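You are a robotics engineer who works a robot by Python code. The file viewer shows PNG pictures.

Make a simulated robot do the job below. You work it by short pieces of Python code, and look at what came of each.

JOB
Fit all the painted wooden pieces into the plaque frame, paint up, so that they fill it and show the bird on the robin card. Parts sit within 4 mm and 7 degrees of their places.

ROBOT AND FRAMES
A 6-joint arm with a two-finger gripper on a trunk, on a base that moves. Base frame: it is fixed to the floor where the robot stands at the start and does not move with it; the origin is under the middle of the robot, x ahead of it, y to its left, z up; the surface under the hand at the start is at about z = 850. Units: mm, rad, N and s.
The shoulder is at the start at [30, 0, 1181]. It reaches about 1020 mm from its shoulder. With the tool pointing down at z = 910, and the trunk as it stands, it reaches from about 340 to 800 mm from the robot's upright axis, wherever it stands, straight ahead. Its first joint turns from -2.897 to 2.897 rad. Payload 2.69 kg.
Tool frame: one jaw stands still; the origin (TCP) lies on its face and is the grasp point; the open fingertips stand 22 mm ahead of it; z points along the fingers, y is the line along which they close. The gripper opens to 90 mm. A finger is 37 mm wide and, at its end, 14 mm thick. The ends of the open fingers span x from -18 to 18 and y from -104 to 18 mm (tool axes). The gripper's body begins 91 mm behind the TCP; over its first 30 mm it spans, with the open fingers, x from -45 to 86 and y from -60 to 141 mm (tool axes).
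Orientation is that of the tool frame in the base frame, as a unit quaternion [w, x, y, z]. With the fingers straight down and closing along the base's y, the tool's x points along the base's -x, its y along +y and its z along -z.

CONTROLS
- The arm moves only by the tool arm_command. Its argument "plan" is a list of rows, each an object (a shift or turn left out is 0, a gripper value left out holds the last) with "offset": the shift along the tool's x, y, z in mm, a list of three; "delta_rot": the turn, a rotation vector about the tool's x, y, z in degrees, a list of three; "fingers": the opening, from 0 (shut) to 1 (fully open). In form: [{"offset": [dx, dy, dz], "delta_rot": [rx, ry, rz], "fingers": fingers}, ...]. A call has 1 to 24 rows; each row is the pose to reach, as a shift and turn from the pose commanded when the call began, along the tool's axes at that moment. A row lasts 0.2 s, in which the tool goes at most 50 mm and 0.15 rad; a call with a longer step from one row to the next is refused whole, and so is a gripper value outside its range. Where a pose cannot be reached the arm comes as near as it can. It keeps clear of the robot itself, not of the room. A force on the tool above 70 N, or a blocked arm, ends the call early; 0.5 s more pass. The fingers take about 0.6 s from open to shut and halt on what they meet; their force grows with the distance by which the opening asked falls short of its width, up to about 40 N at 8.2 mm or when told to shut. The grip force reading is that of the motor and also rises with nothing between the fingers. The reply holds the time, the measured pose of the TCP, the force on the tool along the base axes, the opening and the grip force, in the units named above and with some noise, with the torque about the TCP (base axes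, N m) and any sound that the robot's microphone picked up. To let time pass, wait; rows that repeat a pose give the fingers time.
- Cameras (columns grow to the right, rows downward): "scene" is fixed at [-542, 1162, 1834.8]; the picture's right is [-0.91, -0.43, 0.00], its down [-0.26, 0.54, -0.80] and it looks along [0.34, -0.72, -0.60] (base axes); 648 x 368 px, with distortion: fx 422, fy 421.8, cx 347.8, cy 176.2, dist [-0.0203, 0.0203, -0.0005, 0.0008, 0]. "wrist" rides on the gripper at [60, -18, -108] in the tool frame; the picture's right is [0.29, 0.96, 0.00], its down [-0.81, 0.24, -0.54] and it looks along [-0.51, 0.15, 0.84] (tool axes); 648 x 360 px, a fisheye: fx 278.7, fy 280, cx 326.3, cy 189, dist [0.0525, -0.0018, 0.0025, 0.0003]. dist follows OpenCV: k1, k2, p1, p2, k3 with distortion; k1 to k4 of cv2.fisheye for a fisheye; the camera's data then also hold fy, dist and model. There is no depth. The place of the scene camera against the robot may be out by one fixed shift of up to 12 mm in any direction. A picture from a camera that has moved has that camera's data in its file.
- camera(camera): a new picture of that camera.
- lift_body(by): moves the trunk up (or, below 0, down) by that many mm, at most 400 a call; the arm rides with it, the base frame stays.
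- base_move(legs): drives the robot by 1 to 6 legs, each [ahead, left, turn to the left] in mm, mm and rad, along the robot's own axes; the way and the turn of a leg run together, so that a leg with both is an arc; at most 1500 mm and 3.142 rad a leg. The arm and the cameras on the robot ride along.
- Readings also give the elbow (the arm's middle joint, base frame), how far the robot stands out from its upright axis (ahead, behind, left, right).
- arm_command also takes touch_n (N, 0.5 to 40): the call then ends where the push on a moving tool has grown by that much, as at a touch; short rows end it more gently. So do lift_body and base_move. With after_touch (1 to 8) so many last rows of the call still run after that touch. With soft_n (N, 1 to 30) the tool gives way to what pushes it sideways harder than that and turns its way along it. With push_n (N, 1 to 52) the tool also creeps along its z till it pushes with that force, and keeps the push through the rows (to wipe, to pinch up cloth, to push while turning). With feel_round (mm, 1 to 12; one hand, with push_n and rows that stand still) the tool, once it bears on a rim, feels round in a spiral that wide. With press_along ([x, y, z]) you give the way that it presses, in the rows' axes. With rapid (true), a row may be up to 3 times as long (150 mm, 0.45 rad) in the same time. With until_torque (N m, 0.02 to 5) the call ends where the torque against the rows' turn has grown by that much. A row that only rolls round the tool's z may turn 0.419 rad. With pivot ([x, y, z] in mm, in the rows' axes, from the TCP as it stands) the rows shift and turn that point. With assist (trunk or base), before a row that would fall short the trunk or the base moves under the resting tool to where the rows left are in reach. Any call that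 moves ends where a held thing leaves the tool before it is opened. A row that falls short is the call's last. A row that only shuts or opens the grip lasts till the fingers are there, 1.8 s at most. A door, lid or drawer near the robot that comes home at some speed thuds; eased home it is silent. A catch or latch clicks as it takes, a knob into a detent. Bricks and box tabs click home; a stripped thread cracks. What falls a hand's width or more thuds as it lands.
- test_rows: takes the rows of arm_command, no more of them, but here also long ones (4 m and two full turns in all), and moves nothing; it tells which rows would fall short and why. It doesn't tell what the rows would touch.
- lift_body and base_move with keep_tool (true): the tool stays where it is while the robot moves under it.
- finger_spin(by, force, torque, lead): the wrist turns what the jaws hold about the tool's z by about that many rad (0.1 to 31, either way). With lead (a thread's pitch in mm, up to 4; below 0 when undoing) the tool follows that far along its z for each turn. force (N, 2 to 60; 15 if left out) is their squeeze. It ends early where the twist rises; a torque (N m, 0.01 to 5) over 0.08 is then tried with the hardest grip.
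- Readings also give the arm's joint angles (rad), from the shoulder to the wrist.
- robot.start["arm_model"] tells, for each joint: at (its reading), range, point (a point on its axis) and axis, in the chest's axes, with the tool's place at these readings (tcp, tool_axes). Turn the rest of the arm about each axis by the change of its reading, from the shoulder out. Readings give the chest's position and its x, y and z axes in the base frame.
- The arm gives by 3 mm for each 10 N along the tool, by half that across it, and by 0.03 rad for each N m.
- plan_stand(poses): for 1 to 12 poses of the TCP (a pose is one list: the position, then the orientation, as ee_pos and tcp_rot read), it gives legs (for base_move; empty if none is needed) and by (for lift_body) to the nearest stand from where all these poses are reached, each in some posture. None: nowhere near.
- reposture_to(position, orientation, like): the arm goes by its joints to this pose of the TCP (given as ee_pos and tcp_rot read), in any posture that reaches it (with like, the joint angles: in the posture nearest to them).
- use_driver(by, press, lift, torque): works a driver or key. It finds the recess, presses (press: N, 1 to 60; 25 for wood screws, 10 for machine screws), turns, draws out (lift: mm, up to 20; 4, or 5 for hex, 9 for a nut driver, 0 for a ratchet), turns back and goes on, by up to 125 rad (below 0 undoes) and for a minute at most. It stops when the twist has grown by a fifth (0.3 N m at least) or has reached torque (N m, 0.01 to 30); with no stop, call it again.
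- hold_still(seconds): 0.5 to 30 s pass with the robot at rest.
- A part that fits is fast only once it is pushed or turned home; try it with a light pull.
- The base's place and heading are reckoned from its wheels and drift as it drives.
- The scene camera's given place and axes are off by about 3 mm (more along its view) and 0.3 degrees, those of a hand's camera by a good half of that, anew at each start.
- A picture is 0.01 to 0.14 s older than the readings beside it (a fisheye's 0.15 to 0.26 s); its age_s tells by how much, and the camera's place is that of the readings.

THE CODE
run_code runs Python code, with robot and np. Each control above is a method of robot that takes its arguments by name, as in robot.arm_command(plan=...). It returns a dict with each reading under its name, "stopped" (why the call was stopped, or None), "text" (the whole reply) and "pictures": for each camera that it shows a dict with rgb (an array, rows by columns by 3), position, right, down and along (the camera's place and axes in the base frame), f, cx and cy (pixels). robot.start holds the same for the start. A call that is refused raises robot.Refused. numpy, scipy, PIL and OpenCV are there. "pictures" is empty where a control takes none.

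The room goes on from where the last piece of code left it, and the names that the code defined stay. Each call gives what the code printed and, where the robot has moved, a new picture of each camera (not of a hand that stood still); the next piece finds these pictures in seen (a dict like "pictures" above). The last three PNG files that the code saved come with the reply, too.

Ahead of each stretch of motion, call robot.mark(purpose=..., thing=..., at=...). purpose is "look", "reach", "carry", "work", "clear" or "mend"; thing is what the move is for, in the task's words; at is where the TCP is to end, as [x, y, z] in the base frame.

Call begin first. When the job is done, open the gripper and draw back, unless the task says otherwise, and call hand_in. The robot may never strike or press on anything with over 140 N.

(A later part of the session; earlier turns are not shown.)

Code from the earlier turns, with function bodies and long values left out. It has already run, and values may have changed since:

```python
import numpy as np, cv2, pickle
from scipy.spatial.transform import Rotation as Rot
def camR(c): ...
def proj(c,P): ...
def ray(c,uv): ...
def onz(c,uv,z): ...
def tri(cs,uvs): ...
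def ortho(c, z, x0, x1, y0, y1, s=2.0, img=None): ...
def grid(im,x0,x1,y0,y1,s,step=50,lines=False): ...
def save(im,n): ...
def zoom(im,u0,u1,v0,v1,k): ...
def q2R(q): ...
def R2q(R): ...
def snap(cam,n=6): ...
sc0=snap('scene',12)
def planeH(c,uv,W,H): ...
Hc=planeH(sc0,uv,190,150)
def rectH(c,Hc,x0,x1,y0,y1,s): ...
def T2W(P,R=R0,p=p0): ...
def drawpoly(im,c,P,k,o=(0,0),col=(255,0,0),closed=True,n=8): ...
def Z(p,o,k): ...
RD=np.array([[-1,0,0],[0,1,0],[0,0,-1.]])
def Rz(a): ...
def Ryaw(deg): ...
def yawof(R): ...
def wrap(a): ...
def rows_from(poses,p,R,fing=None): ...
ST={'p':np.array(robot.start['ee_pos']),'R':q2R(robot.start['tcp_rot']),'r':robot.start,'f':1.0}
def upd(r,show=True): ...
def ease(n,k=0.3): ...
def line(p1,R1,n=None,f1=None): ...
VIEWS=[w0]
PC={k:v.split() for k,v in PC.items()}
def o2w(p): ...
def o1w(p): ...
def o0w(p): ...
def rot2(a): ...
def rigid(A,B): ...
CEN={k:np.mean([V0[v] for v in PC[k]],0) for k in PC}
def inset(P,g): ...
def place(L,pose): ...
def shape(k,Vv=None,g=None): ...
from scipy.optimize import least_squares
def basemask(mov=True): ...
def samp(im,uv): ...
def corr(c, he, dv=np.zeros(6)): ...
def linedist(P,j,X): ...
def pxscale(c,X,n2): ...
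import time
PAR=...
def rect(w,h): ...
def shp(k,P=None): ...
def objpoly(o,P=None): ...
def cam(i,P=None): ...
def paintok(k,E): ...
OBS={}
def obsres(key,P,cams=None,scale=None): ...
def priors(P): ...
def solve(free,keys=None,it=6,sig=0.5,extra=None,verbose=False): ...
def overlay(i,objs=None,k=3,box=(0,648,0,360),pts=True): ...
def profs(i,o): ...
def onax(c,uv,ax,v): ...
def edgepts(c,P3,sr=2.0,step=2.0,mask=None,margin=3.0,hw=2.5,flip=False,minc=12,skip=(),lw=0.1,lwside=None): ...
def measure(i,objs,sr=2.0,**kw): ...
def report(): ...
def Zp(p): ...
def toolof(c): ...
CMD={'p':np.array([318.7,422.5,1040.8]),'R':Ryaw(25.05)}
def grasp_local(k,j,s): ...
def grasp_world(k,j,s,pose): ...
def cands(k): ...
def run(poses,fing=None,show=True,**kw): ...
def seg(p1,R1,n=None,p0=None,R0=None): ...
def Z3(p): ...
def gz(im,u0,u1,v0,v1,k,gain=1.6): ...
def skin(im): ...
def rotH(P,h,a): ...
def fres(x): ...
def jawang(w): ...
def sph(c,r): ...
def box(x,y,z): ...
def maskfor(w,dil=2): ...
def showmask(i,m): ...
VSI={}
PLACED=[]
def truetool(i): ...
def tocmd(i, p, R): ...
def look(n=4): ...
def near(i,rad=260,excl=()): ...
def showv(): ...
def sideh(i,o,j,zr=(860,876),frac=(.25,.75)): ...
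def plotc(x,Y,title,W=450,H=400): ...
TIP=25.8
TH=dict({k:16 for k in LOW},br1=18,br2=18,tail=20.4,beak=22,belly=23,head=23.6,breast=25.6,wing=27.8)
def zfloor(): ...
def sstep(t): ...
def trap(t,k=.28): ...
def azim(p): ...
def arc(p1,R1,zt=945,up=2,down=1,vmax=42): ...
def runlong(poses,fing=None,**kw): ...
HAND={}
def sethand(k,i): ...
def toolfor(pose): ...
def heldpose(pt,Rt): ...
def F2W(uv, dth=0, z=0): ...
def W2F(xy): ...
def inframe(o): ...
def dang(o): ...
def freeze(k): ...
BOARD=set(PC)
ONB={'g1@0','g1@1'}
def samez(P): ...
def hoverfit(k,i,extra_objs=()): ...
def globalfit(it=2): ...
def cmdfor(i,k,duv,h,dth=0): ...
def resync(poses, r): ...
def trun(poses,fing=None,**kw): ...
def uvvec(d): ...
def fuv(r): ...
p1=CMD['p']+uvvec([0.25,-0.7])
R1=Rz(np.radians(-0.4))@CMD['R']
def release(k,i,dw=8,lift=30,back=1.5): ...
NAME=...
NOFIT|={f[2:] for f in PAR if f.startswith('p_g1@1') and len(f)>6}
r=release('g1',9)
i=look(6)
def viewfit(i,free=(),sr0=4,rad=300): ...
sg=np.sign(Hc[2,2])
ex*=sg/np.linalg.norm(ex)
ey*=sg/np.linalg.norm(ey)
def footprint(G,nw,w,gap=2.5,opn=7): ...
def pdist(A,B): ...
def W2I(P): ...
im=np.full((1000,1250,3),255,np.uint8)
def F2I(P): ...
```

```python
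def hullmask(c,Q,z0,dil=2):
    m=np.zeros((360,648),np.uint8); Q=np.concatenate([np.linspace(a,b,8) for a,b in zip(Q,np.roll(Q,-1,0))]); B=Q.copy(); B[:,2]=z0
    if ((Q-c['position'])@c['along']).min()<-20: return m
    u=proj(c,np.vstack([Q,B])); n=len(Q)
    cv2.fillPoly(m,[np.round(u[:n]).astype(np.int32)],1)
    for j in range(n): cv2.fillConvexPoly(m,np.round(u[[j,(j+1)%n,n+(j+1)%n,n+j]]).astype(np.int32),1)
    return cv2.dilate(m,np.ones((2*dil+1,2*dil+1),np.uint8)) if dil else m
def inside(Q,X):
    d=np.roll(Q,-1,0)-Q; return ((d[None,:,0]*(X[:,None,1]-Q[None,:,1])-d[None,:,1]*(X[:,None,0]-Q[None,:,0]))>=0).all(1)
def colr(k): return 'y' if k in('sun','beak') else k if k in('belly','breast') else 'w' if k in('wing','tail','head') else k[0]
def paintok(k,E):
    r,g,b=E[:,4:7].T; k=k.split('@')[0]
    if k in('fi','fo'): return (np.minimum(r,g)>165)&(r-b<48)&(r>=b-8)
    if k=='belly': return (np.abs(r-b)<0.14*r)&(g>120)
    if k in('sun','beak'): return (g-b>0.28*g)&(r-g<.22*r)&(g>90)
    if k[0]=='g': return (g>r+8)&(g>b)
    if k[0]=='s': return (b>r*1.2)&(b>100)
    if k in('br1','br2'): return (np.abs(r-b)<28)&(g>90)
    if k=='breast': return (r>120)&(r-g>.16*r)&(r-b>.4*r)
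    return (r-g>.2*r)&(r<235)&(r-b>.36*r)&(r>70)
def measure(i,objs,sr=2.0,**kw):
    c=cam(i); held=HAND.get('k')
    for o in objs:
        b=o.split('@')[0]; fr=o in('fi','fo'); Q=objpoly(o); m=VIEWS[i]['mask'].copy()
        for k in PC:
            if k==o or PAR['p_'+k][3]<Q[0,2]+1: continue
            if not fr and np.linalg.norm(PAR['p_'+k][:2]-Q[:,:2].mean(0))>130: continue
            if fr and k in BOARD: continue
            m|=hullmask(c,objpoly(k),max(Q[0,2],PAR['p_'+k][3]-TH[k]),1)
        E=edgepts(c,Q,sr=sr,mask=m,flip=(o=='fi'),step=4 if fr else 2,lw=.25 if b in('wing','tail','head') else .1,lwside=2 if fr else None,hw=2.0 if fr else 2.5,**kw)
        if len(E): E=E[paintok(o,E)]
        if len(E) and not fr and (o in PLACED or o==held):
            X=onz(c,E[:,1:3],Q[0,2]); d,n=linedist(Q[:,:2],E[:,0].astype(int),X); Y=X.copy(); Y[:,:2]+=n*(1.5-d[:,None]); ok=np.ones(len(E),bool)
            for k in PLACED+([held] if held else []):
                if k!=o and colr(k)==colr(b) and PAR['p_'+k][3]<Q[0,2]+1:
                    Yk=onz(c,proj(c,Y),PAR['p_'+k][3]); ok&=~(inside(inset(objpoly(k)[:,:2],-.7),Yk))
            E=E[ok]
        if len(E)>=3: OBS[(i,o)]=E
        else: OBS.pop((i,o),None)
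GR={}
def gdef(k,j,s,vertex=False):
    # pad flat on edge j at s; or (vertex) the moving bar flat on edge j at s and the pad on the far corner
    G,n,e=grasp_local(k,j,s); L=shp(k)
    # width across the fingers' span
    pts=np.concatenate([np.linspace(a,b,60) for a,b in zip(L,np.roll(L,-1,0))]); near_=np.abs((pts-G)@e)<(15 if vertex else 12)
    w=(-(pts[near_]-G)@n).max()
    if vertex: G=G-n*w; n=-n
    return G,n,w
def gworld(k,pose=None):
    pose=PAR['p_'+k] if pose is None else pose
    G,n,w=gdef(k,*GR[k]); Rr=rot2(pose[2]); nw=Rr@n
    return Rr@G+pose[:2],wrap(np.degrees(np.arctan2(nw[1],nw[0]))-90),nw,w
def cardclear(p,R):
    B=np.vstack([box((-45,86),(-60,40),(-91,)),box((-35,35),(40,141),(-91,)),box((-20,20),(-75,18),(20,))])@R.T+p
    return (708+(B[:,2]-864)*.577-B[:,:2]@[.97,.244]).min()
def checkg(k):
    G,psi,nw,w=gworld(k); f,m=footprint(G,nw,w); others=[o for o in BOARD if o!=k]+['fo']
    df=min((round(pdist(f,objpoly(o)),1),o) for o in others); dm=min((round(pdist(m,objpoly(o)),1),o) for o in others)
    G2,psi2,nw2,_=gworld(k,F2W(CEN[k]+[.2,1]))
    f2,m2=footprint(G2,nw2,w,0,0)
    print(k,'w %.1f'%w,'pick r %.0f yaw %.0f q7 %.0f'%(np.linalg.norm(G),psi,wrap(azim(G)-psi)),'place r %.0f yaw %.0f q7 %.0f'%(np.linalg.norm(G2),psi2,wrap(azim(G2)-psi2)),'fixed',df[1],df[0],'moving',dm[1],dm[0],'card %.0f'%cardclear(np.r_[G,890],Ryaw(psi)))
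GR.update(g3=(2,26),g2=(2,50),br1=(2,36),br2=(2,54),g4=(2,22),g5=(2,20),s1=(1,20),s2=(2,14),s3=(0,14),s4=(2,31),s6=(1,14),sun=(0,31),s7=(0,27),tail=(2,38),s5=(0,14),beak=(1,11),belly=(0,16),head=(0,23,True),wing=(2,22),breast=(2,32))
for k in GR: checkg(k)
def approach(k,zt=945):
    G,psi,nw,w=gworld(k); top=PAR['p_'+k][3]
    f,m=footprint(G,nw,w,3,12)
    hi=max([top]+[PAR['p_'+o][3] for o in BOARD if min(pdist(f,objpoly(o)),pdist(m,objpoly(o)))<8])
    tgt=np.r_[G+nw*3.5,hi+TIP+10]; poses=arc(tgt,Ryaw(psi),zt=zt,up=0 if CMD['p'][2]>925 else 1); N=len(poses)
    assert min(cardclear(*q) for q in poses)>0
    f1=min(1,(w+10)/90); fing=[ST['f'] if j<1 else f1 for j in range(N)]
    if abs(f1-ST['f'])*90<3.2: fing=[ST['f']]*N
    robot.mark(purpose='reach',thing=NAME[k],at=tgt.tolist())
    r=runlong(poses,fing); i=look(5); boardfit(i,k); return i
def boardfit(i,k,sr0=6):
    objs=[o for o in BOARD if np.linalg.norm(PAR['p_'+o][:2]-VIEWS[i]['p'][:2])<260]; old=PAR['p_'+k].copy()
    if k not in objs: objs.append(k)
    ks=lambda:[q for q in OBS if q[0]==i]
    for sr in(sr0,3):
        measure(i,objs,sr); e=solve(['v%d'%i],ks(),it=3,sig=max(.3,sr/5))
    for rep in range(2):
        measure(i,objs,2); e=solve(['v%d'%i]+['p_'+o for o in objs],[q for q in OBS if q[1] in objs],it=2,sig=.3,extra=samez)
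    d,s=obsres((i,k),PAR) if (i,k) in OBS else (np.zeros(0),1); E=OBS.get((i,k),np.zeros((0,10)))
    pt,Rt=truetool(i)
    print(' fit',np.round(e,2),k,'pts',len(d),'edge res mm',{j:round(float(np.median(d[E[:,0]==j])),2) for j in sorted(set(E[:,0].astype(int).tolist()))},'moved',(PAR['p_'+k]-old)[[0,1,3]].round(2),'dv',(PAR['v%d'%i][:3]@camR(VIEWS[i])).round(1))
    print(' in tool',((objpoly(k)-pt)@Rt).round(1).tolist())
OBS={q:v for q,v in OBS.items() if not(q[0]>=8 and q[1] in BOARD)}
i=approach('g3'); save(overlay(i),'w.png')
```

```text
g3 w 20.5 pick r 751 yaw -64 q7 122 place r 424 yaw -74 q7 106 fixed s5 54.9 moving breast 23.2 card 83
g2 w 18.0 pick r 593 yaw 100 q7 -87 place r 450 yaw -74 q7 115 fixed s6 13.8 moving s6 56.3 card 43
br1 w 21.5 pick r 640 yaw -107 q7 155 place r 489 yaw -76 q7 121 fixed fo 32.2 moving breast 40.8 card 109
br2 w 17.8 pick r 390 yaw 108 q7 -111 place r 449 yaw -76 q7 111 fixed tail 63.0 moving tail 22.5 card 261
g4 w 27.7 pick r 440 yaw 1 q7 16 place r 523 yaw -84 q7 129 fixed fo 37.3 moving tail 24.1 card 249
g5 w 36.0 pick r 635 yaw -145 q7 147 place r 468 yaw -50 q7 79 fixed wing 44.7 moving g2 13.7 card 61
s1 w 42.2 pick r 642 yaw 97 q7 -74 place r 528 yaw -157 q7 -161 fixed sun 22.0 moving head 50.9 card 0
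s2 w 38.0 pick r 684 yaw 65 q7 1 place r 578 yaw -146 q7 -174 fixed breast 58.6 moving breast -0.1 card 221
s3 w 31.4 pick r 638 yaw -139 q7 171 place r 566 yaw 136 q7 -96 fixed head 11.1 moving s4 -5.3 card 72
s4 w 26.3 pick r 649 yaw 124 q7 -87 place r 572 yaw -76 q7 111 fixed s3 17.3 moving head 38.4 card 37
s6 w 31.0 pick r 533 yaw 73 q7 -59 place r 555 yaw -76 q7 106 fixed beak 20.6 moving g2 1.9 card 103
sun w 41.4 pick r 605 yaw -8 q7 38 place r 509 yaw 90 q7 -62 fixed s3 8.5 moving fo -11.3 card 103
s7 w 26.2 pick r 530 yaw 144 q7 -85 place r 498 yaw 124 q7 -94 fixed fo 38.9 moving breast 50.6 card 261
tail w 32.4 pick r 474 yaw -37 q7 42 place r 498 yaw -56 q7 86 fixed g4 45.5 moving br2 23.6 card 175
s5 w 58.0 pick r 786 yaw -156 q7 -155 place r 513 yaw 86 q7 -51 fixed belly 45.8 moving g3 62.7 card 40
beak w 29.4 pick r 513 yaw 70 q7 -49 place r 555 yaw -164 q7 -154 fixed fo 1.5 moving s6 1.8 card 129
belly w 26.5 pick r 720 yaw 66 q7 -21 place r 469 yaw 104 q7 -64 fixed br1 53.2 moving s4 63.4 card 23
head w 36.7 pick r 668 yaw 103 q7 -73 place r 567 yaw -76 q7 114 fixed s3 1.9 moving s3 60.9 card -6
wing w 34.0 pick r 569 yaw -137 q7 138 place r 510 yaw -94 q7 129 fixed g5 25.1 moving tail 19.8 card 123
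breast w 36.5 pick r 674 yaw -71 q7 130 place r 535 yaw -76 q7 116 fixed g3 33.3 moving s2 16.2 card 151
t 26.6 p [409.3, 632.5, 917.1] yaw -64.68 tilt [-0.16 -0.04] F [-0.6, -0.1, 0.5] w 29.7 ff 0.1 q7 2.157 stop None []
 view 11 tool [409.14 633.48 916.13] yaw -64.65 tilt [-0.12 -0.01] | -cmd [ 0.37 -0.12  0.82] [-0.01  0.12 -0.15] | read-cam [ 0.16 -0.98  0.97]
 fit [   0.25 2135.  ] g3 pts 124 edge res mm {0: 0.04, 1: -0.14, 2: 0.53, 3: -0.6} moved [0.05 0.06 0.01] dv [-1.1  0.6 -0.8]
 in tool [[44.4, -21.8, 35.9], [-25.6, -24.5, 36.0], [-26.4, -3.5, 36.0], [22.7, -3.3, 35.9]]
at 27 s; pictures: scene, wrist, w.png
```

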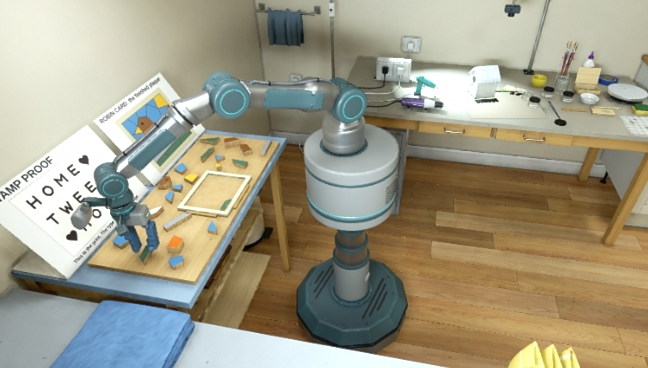

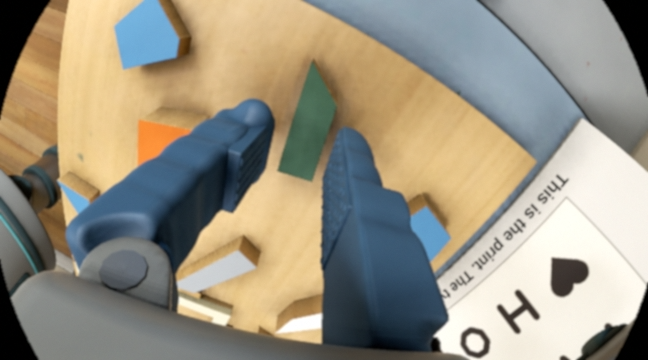

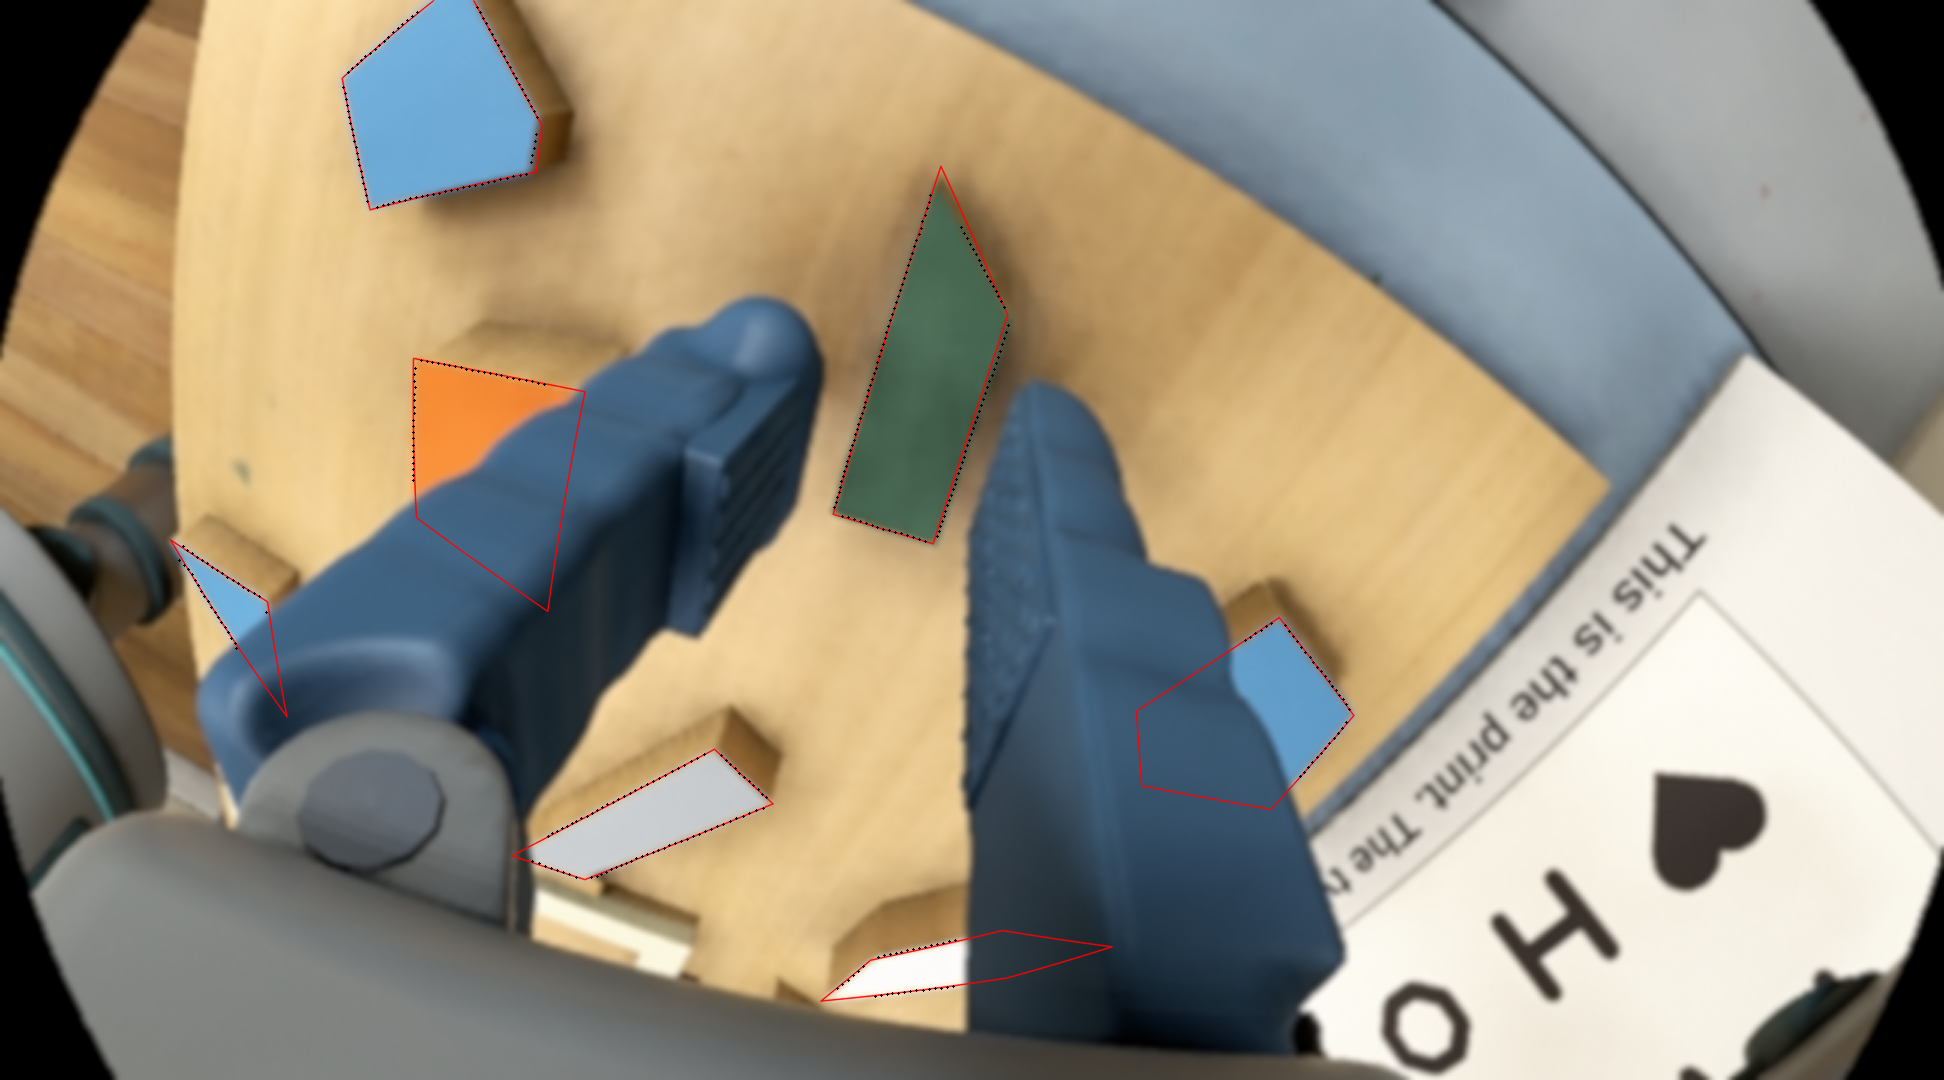

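```python
SHAPEV=[0,1,2,3,4,5,7,11]
def globalfit(it=2):
    keys=[q for q in OBS if q[0] in SHAPEV and q[1]!=HAND.get('k') and q[1] not in NOFIT and q[1] not in PLACED]
    objs={q[1] for q in keys}
    free=['he','V','g','WH','fr','fd']+['v%d'%i for i in SHAPEV]+['p_'+o for o in objs if o not in('fi','fo')]
    f0=PAR['fr'].copy(); d0=PAR['fd'].copy()
    e=solve(free,keys,it=it,sig=.3,extra=samez)
    f1=PAR['fr']
    for k in PLACED:   # placed pieces ride with the frame estimate
        p=PAR['p_'+k]; p[:2]=rot2(f1[2]-f0[2])@(p[:2]-f0[:2])+f1[:2]; p[2]+=f1[2]-f0[2]; p[3]+=f1[3]-f0[3]
    return e
def edgeres(i,k):
    d,s=obsres((i,k),PAR); E=OBS[(i,k)]
    return {j:round(float(np.median(d[E[:,0]==j])),2) for j in sorted(set(E[:,0].astype(int).tolist()))}
t0=time.time()
print(globalfit(2)); measure(11,[o for a,o in OBS if a==11],2); print(globalfit(2),time.time()-t0); report()
for o in('g3','s2','br1'): print(o,[(i_,edgeres(i_,o)) for i_ in SHAPEV if (i_,o) in OBS])
print((shp('g3')+CEN['g3']).round(2))
```

```text
(np.float64(0.254403323414581), 4814)
(np.float64(0.24272612920871978), 4821) 11.907102584838867
he [-1.7  -1.22 -1.35] [-0.02 -0.02 -0.03] [ 0.14 -0.21 -0.42] [0.43 0.46 0.56]
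g [0.04] [0.04]
WH [189.14 149.67] [0.42 0.55]
fr [397.46 302.99  -1.32 877.82] [0.44 0.43 0.   0.48]
fd [189.88 152.09 220.66 182.95] [0.24 0.19 0.28 0.26]
{'g1': np.float64(886.2), 'g2': np.float64(879.8), 'g3': np.float64(879.9), 'br1': np.float64(881.9), 'br2': np.float64(882.0), 'g4': np.float64(879.6), 'g5': np.float64(879.9), 'belly': np.float64(886.0), 'breast': np.float64(889.8), 'wing': np.float64(891.8), 'tail': np.float64(884.5), 'head': np.float64(887.6), 'beak': np.float64(886.1), 's1': np.float64(879.8), 's2': np.float64(879.7), 's3': np.float64(879.9), 's4': np.float64(880.0), 's5': np.float64(879.8), 's6': np.float64(879.8), 's7': np.float64(879.9), 'sun': np.float64(880.5)}
g3 [(0, {0: -0.34, 1: -0.29, 2: -1.26, 3: 1.47}), (1, {0: -0.59, 1: 0.35, 2: -0.73, 3: 1.75}), (2, {0: 0.25, 3: 0.2}), (3, {0: -0.09, 1: -0.11, 2: -0.22}), (4, {0: -0.07, 1: -0.04, 2: -0.2}), (5, {1: 0.08, 2: 0.05}), (11, {0: 0.01, 1: 0.0, 2: 0.04, 3: -0.03})]
s2 [(0, {1: -2.0, 2: -1.37, 3: -0.08, 4: 0.6}), (1, {1: -0.84, 2: -0.5, 3: 0.07, 4: 0.35}), (2, {1: 0.06, 2: 0.12, 3: 0.17, 4: 0.05}), (3, {1: 0.11, 2: -0.02, 3: 0.06}), (4, {1: -0.01, 2: 0.05, 3: -0.05, 4: -0.03}), (5, {1: 0.01, 2: -0.03, 3: 0.01, 4: 0.03}), (11, {0: -0.04, 1: 0.0, 2: -0.0, 3: 0.0, 4: 0.01})]
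br1 [(0, {0: 0.15, 1: 0.41, 2: -0.07, 3: 0.66}), (1, {0: 0.04, 1: 0.23, 2: -0.01, 3: 0.53}), (2, {0: 0.02, 1: 0.09, 2: 0.07}), (3, {0: 0.01, 2: 0.22, 3: -0.23}), (4, {0: 0.05, 2: 0.01, 3: 0.07}), (5, {0: 0.03, 2: 0.02, 3: 0.04}), (7, {0: -0.02, 1: 0.01, 2: -0.02}), (11, {0: 0.05, 1: -0.02, 2: 0.01, 3: 0.02})]
[[121.83   0.04]
 [189.09   0.04]
 [189.1   21.69]
 [140.56  19.92]]
at 27 s; pictures: none, as the robot has not moved
```

```python
def grasp(k,i,ztop=11,gap=2.2,sq=3.0,f_open=None):
    G,psi,nw,w=gworld(k); top=PAR['p_'+k][3]
    pc,Rc=tocmd(i,np.r_[G+nw*gap,top+ztop],Ryaw(psi)); p0=CMD['p'].copy()
    n=5; poses=[]
    for a,b in zip([.6,1,1,1,1],[.12,.38,.68,.9,1]):
        poses.append((np.r_[p0[:2]+(pc-p0)[:2]*a,p0[2]+(pc-p0)[2]*b],Rc))
    fc=(w-sq)/90; fo=ST['f'] if f_open is None else f_open
    robot.mark(purpose='reach',thing=NAME[k],at=pc.tolist())
    r=trun(poses+[(pc,Rc)]*3,[fo]*6+[fc]*2,touch_n=7)
    if r['stopped']: return None
    j=look(5); nm=freeze(k); ONB.add(nm); BOARD.discard(k); HAND['k']=k
    objs=[o for o in BOARD if np.linalg.norm(PAR['p_'+o][:2]-VIEWS[j]['p'][:2])<260]; ks=lambda:[q for q in OBS if q[0]==j]
    PAR['v%d'%j]=PAR['v%d'%i].copy()
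    for sr in(4,2):
        measure(j,objs,sr)
        if ks(): solve(['v%d'%j],ks(),it=3,sig=max(.3,sr/5))
    pt,Rt=truetool(j); G2,psi2,nw2,_=gworld(k)
    # expected: pushed against the pad
    PAR['p_'+k][:2]+=nw2*((pt[:2]-G2)@nw2+.4); h=PAR['p_'+k].copy()
    def pri(P): d=P['p_'+k]-h; return [d[0]*.5,d[1]*.5,d[2]*10,d[3]*4]
    for sr in(5,3,1.5):
        measure(j,[k],sr); e=solve(['p_'+k],[(j,k)],it=3,sig=max(.3,sr/5),extra=pri)
    sethand(k,j); print(' held',np.round(e,2),edgeres(j,k),'in tool',((objpoly(k)-pt)@Rt).round(1).tolist())
    return j
def closeup(i,objs=None,box=(215,425,30,230),k=6): return overlay(i,objs,k=k,box=box)
j=grasp('g3',11); save(closeup(j),'w.png')
```

```text
t 28.8 p [408.7, 630.9, 891.7] yaw -64.68 tilt [-0.12 -0.19] F [0.3, 0.5, -0.2] w 21.1 ff 11.0 q7 2.157 stop None []
 view 12 tool [408.58 632.71 890.94] yaw -64.58 tilt [-0.22 -0.12] | -cmd [ 0.57 -0.16  0.2 ] [-0.16  0.23  0.27] | read-cam [ 0.12 -1.81  0.76]
 held [ 0.46 73.  ] {0: 0.0, 1: 0.58, 2: -0.18, 3: 0.1} in tool [[41.8, -19.0, 10.6], [-25.4, -21.3, 10.7], [-26.2, 0.3, 10.7], [22.4, 0.2, 10.6]]
at 29 s; pictures: scene, wrist, w.png
```

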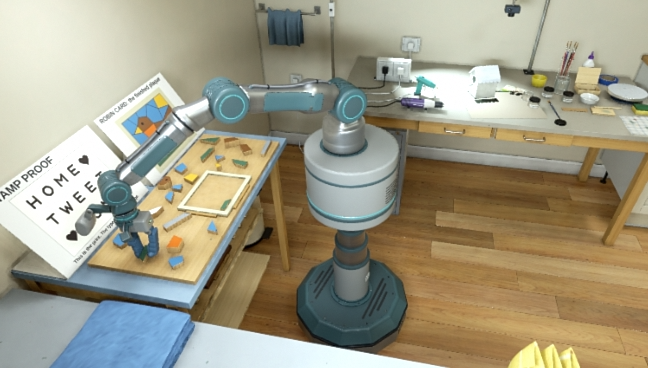

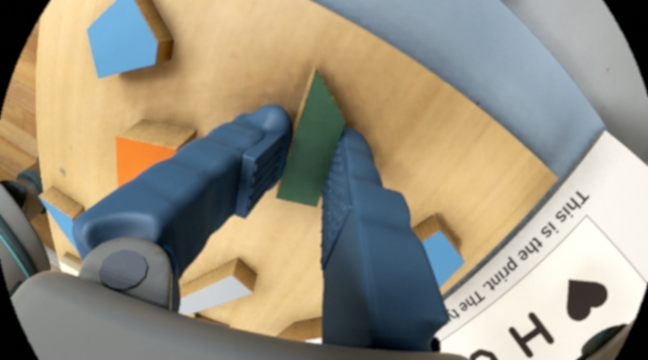

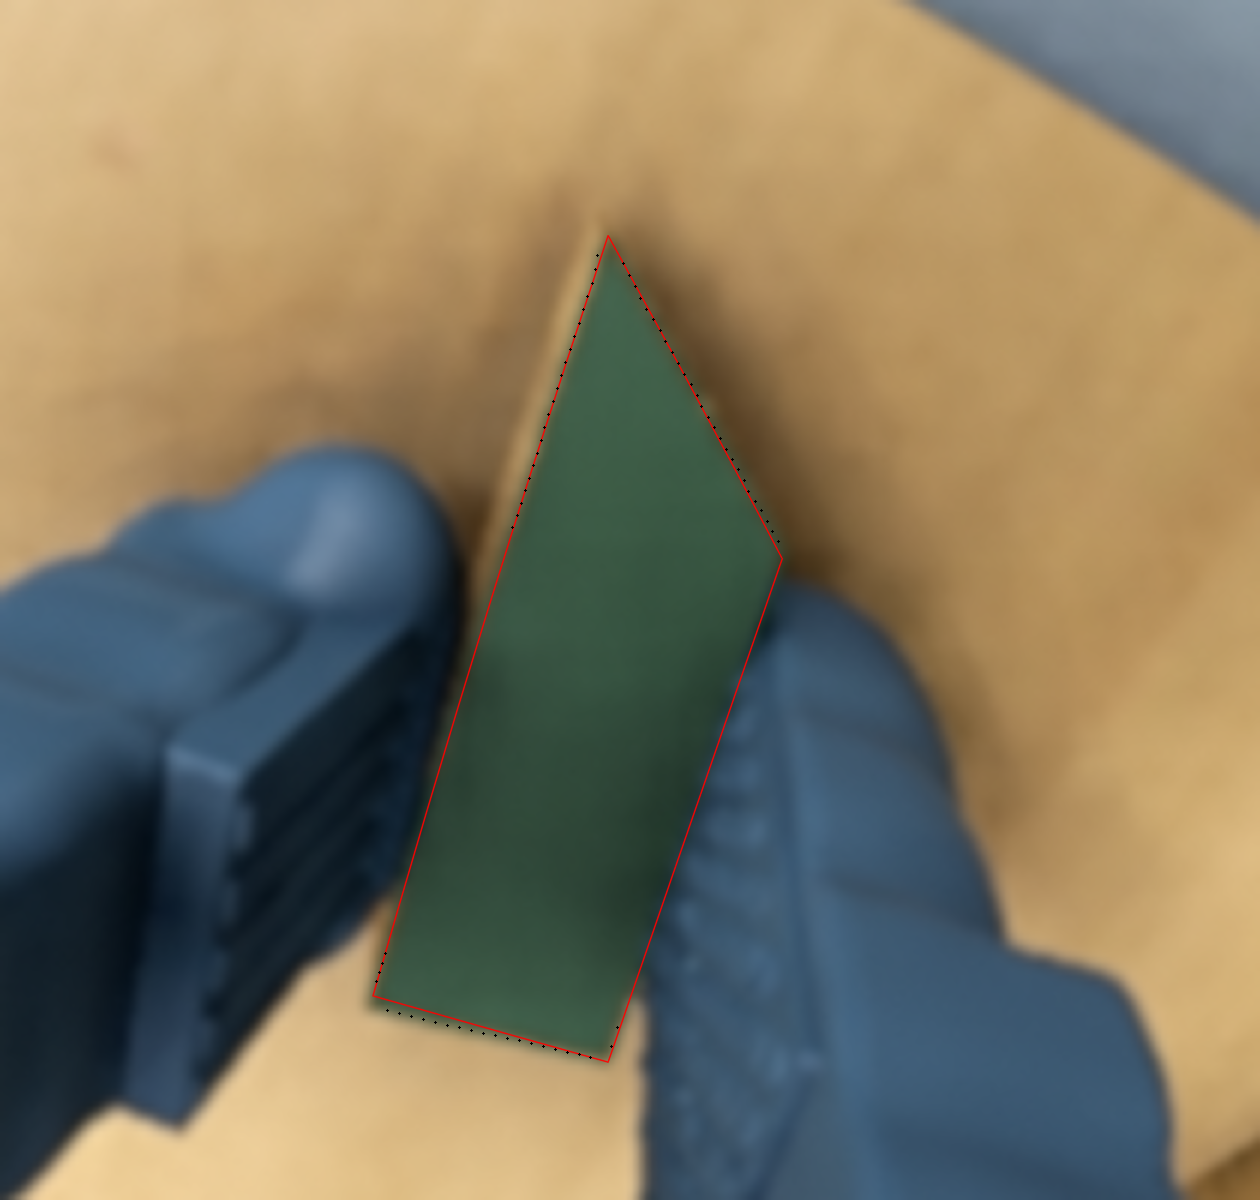

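```python
def camT(i):
    # calibrated camera in the tool frame
    c=corr(VIEWS[i],PAR['he']); p,R=toolof(VIEWS[i]); d=dict(c)
    d['position']=(c['position']-p)@R; d['right'],d['down'],d['along']=camR(c)@R; return d
def heldpts(k,x,bottom=False):
    # x: tx,ty,tz,a,roll,pitch ; "hand" frame = tool frame turned so that z is up
    L=shp(k); P=np.c_[L,np.full(len(L),-TH[k] if bottom else 0.)]
    Rm=Rot.from_rotvec([x[4],x[5],0]).as_matrix()@Rz(x[3])
    return P@Rm.T+x[:3]
def camH(i):
    d=camT(i); d['position']=d['position']@RD; d['right'],d['down'],d['along']=camR(d)@RD; return d
def fitheld(i,k,x0,sd,zlow=None,srs=(3,2,1.5)):
    c=camH(i); x=x0.copy(); m=maskfor(VIEWS[i]['w'],0); b=k
    for sr in srs:
        Q=heldpts(k,x); E=edgepts(c,Q,sr=sr,mask=m,lw=.25 if b in('wing','tail','head') else .1); E=E[paintok(k,E)]
        if len(PLACED):
            pt,Rt=truetool(i); cw=cam(i); ok=np.ones(len(E),bool)
            for o in PLACED:
                if colr(o)==colr(k): ok&=~inside(inset(objpoly(o)[:,:2],-1.5),onz(cw,E[:,1:3],PAR['p_'+o][3]))
            E=E[ok]
        jj=E[:,0].astype(int); rr=ray(c,E[:,1:3])
        def res(x,pri=True):
            Q=heldpts(k,x)-c['position']; N=np.cross(Q,np.roll(Q,-1,0)); N/=np.linalg.norm(N,axis=1)[:,None]
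            r=(N[jj]*rr).sum(1)*279
            if not pri: return r
            r=np.sign(r)*np.sqrt(np.log1p((r/.4)**2))*.4/.3*.7
            ex=[(x-x0)/sd]
            if zlow is not None: ex.append([(heldpts(k,x,True)[:,2].min()-zlow)/.4])
            return np.concatenate([r]+ex)
        s=least_squares(res,x,x_scale=[1,1,1,.02,.02,.02]); x=s.x
    return x,np.sqrt(np.mean(res(x,False)**2)),E,np.sqrt(np.diag(np.linalg.inv(s.jac.T@s.jac)))
def sethand6(k,x):
    B=heldpts(k,x,True); L=shp(k); th,t=rigid(L,B[:,:2])
    HAND.update(k=k,x=x,a=th,t=np.r_[t,B[:,2].min()+TH[k]]@RD)
def showheld(i,E=None,box=(215,425,30,230),kk=6,base=None):
    c=camH(i); im=zoom(c['rgb'],*box,kk) if base is None else base; o0=np.array([box[0],box[2]]); k=HAND['k']
    drawpoly(im,c,heldpts(k,HAND['x']),kk,o0,(255,0,255)); drawpoly(im,c,heldpts(k,HAND['x'],True),kk,o0,(0,255,255))
    if E is not None:
        for q in E[:,1:3]: cv2.circle(im,tuple(np.round((q-o0+.5)*kk-.5).astype(int)),1,(0,0,0),-1)
    return im
def gripfit(k,j):
    pt,Rt=truetool(j); p=PAR['p_'+k]; x0=np.r_[((np.r_[p[:2],p[3]]-pt)@Rt)@RD,p[2]-np.radians(yawof(Rt)),0,0]
    zlow=x0[2]-TH[k]-(p[3]-TH[k]-(PAR['fr'][3]-13.9))
    x,e,E,sd=fitheld(j,k,x0,np.array([2,2,2,.1,.08,.02]),zlow); sethand6(k,x); HAND['E']=E; OBS.pop((j,k),None)
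    print(' grip: rms %.2f n %d'%(e,len(E)),'t',x[:3].round(2),'roll,pitch',np.degrees(x[4:]).round(1),'sd',sd[:3].round(2),np.degrees(sd[3:]).round(1),'top z',(-heldpts(k,x)[:,2]).round(1))
gripfit('g3',j); print(HAND['t']); save(showheld(j,HAND['E']),'w.png')
```

```text
grip: rms 0.15 n 79 t [ -7.62 -10.09  -9.84] roll,pitch [-5.5 -0.5] sd [0.1  0.04 0.3 ] [0.1 0.9 0.4] top z [ 9.3  8.5 10.5 11. ]
[  7.47 -11.61  10.88]
at 29 s; pictures: w.png
```

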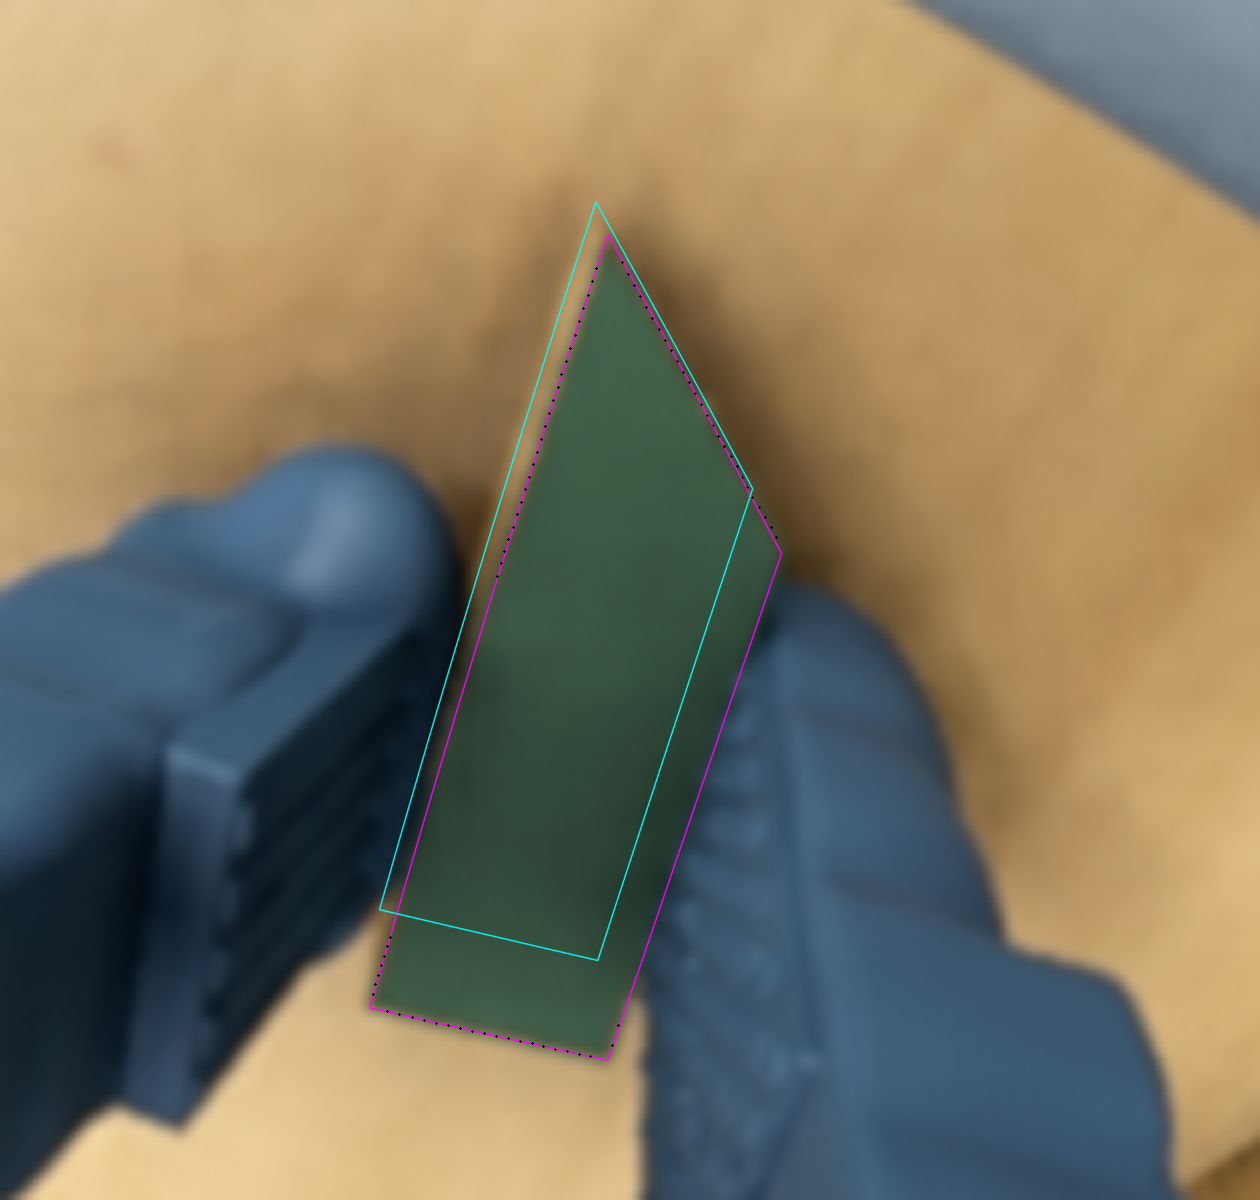

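```python
WV=np.array([2,2,1.0,.003,.003,.004])
def framefit(i,free=None,sr0=5,psd=(.7,.7,.015)):
    free=list(PLACED) if free is None else free
    VSI['v%d'%i]=WV; k=HAND.get('k'); ks=lambda objs:[q for q in OBS if q[0]==i and q[1] in objs]
    def seth():
        if k:
            pt,Rt=truetool(i); Q=heldpts(k,HAND['x'])@RD@Rt.T+pt; th,t=rigid(shp(k),Q[:,:2]); PAR['p_'+k]=np.r_[t,th,Q[:,2].mean()]
    for sr in(sr0,2.5,1.5):
        seth(); measure(i,['fi','fo'],sr); e=solve(['v%d'%i],ks(['fi','fo']),it=3,sig=max(.3,sr/5))
    seth(); old={o:PAR['p_'+o].copy() for o in PLACED}
    def pri(P): return np.concatenate([(P['p_'+o]-old[o])/np.array([*psd,.05]) for o in free]+[[0]])
    for sr in(3.5,2):
        measure(i,PLACED,sr); e=solve(['v%d'%i]+['p_'+o for o in free],ks(['fi','fo']+PLACED),it=3,sig=max(.3,sr/6),extra=pri)
    seth()
    print(' frame fit',np.round(e,2),'dv',(PAR['v%d'%i][:3]@camR(VIEWS[i])).round(1),np.degrees(PAR['v%d'%i][3:]@camR(VIEWS[i])).round(2))
    print('  '+'; '.join('%s %s %.1f°(%d)'%(o,(W2F(PAR['p_'+o])-CEN[o]).round(1),dang(o),len(OBS[(i,o)])) for o in PLACED if (i,o) in OBS))
    if k:
        x0=HAND['x'].copy(); x,e,E,sd=fitheld(i,k,x0,np.array([.7,.7,.25,.02,.03,.012])); sethand6(k,x); HAND['E']=E; seth()
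        h=heldpose(*truetool(i)); HAND['uv']=W2F(h)-CEN[k]; HAND['h']=h[3]-TH[k]-zfloor(); HAND['da']=wrap(np.degrees(h[2]-PAR['fr'][2]))
        print('  held %s rms %.2f n %d'%(k,e,len(E)),'slip',(x-x0)[:3].round(2),'roll,pitch',np.degrees(x[4:]).round(1),'| underside uv',HAND['uv'].round(2),'ang %.2f'%HAND['da'],'above floor %.1f'%HAND['h'])
def carry(k,duv,h,dth=0,zt=None):
    pt,Rt=toolfor(F2W(CEN[k]+duv,np.radians(dth),zfloor()+TH[k]+h))
    zt=max(938,pt[2]+12) if zt is None else zt
    poses=arc(pt,Rt,zt=zt); assert min(cardclear(*q) for q in poses[2:])>0
    robot.mark(purpose='carry',thing=NAME[k],at=pt.tolist())
    r=runlong(poses); i=look(5); framefit(i); return i
def pic(i,box=(170,480,10,290),k=5):
    im=overlay(i,[o for a,o in OBS if a==i and o!=HAND.get('k')],k=k,box=box)
    if HAND.get('k'): im=showheld(i,HAND['E'],box,k,im)
    save(im,'w.png')
def lay(k): return shp(k)+CEN[k]
W_,H_=PAR['WH']; FW,FH=PAR['fd'][:2]
i=carry('g3',[FW-W_-2.5,2.5],13); pic(i)
```

```text
t 32.5 p [364.1, 225.3, 910.3] yaw -73.58 tilt [-0.02 -0.41] F [-0.6, -0.2, -0.3] w 21.1 ff 11.5 q7 1.897 stop None []
 view 13 tool [364.43 226.72 909.85] yaw -73.69 tilt [ 0.01 -0.16] | -cmd [ 0.72  0.6  -0.05] [-0.16 -0.01  0.22] | read-cam [-0.33 -1.42  0.45]
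 frame fit [  0.19 203.  ] dv [0.4 0.1 3.6] [ 0.01 -0.    0.04]
  
  held g3 rms 0.20 n 82 slip [ 0.03  0.12 -0.  ] roll,pitch [-4.1 -0.5] | underside uv [-2.15  4.24] ang 0.71 above floor 16.8
at 33 s; pictures: scene, wrist, w.png
```

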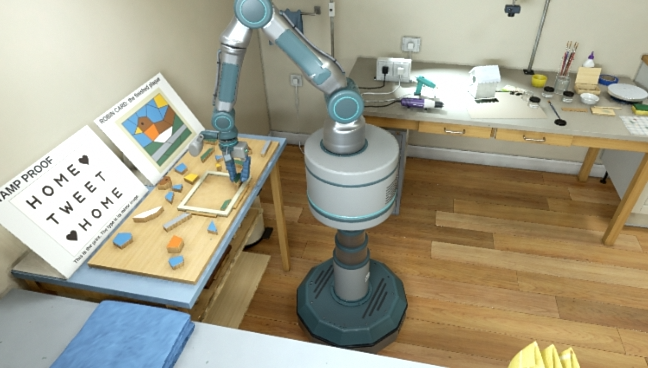

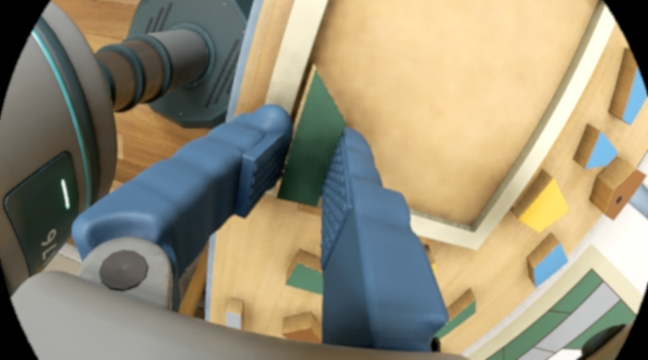

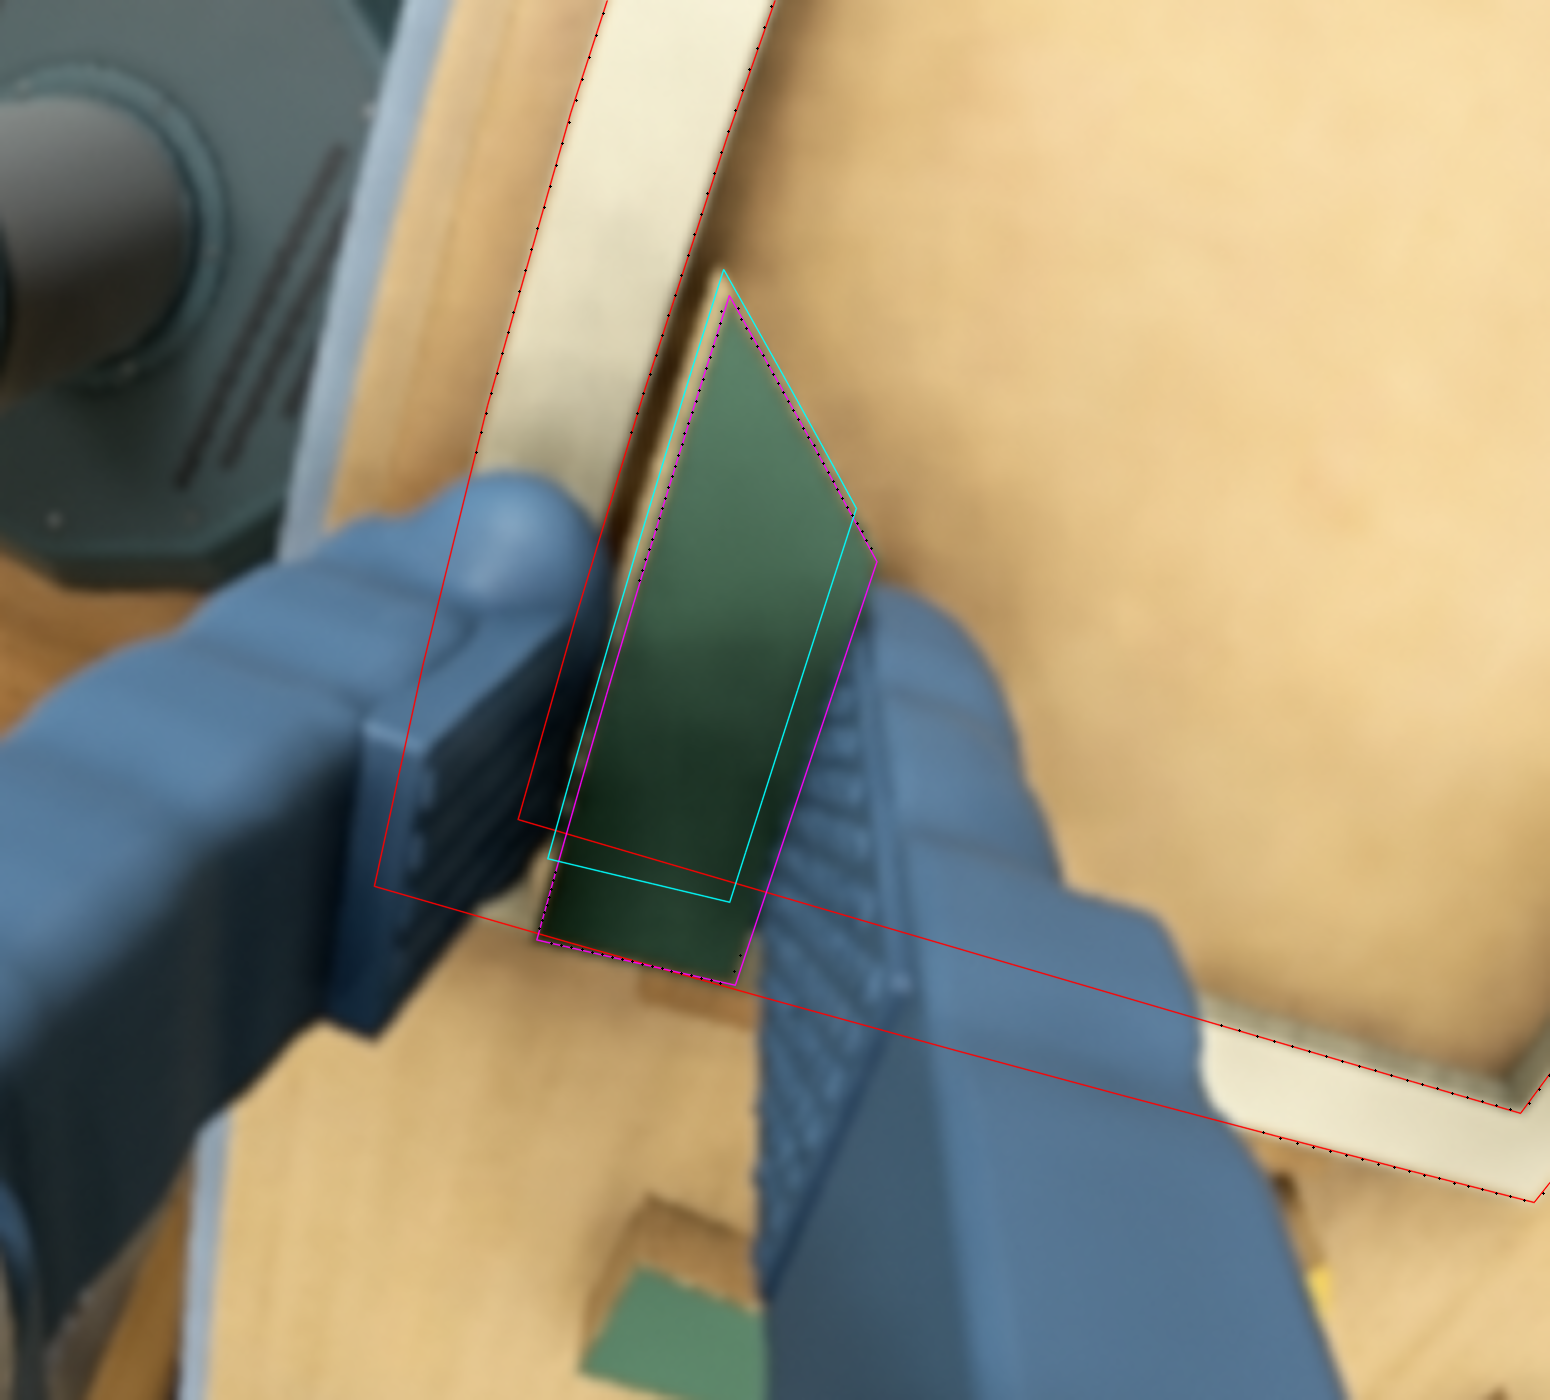

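```python
def slide(i,k,way,touch=4,dth=0,still=2):
    poses=[cmdfor(i,k,np.array(w[0],float),w[1],w[2] if len(w)>2 else dth) for w in way]; poses+=[poses[-1]]*still
    robot.mark(purpose='carry',thing=NAME[k],at=poses[-1][0].tolist())
    r=trun(poses,touch_n=touch); print('  F uvz',fuv(r),'T',r['ft_torque'])
    j=look(5); PAR['v%d'%j]=PAR['v%d'%i].copy(); framefit(j,sr0=4); return j
du=FW-W_
i=slide(i,'g3',[((du-2.5,3),13),((du-2.5,2.5),9),((du-2,2),5.5),((du-1.3,1.3),3.5),((du-.6,.6),2.5),((du,0),2)],still=0); pic(i)
```

```text
t 34.5 p [361.1, 221.9, 898.1] yaw -74.47 tilt [-0.21 -0.27] F [0.0, -0.4, 1.2] w 21.1 ff 11.4 q7 1.892 stop stopped in row 6: the force on the tool changed by as much as was asked; the commanded pose now lies on the row's line, as far along as the tool got []
    t: 34.5
  F uvz [ 0.39 -0.1   1.2 ] T [-0.03, 0.02, -0.02]
 view 14 tool [361.43 224.46 896.26] yaw -74.36 tilt [-0.15 -0.04] | -cmd [ 0.15  0.68 -0.03] [-0.19  0.14  0.26] | read-cam [-0.33 -2.56  1.84]
 frame fit [  0.31 198.  ] dv [ 0.9 -1.   1.4] [ 0.    0.12 -0.  ]
  
  held g3 rms 0.13 n 79 slip [-0.   -0.06  0.05] roll,pitch [-4.1 -0.7] | underside uv [0.32 0.69] ang 0.28 above floor 1.0
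at 34 s; pictures: scene, wrist, w.png
```

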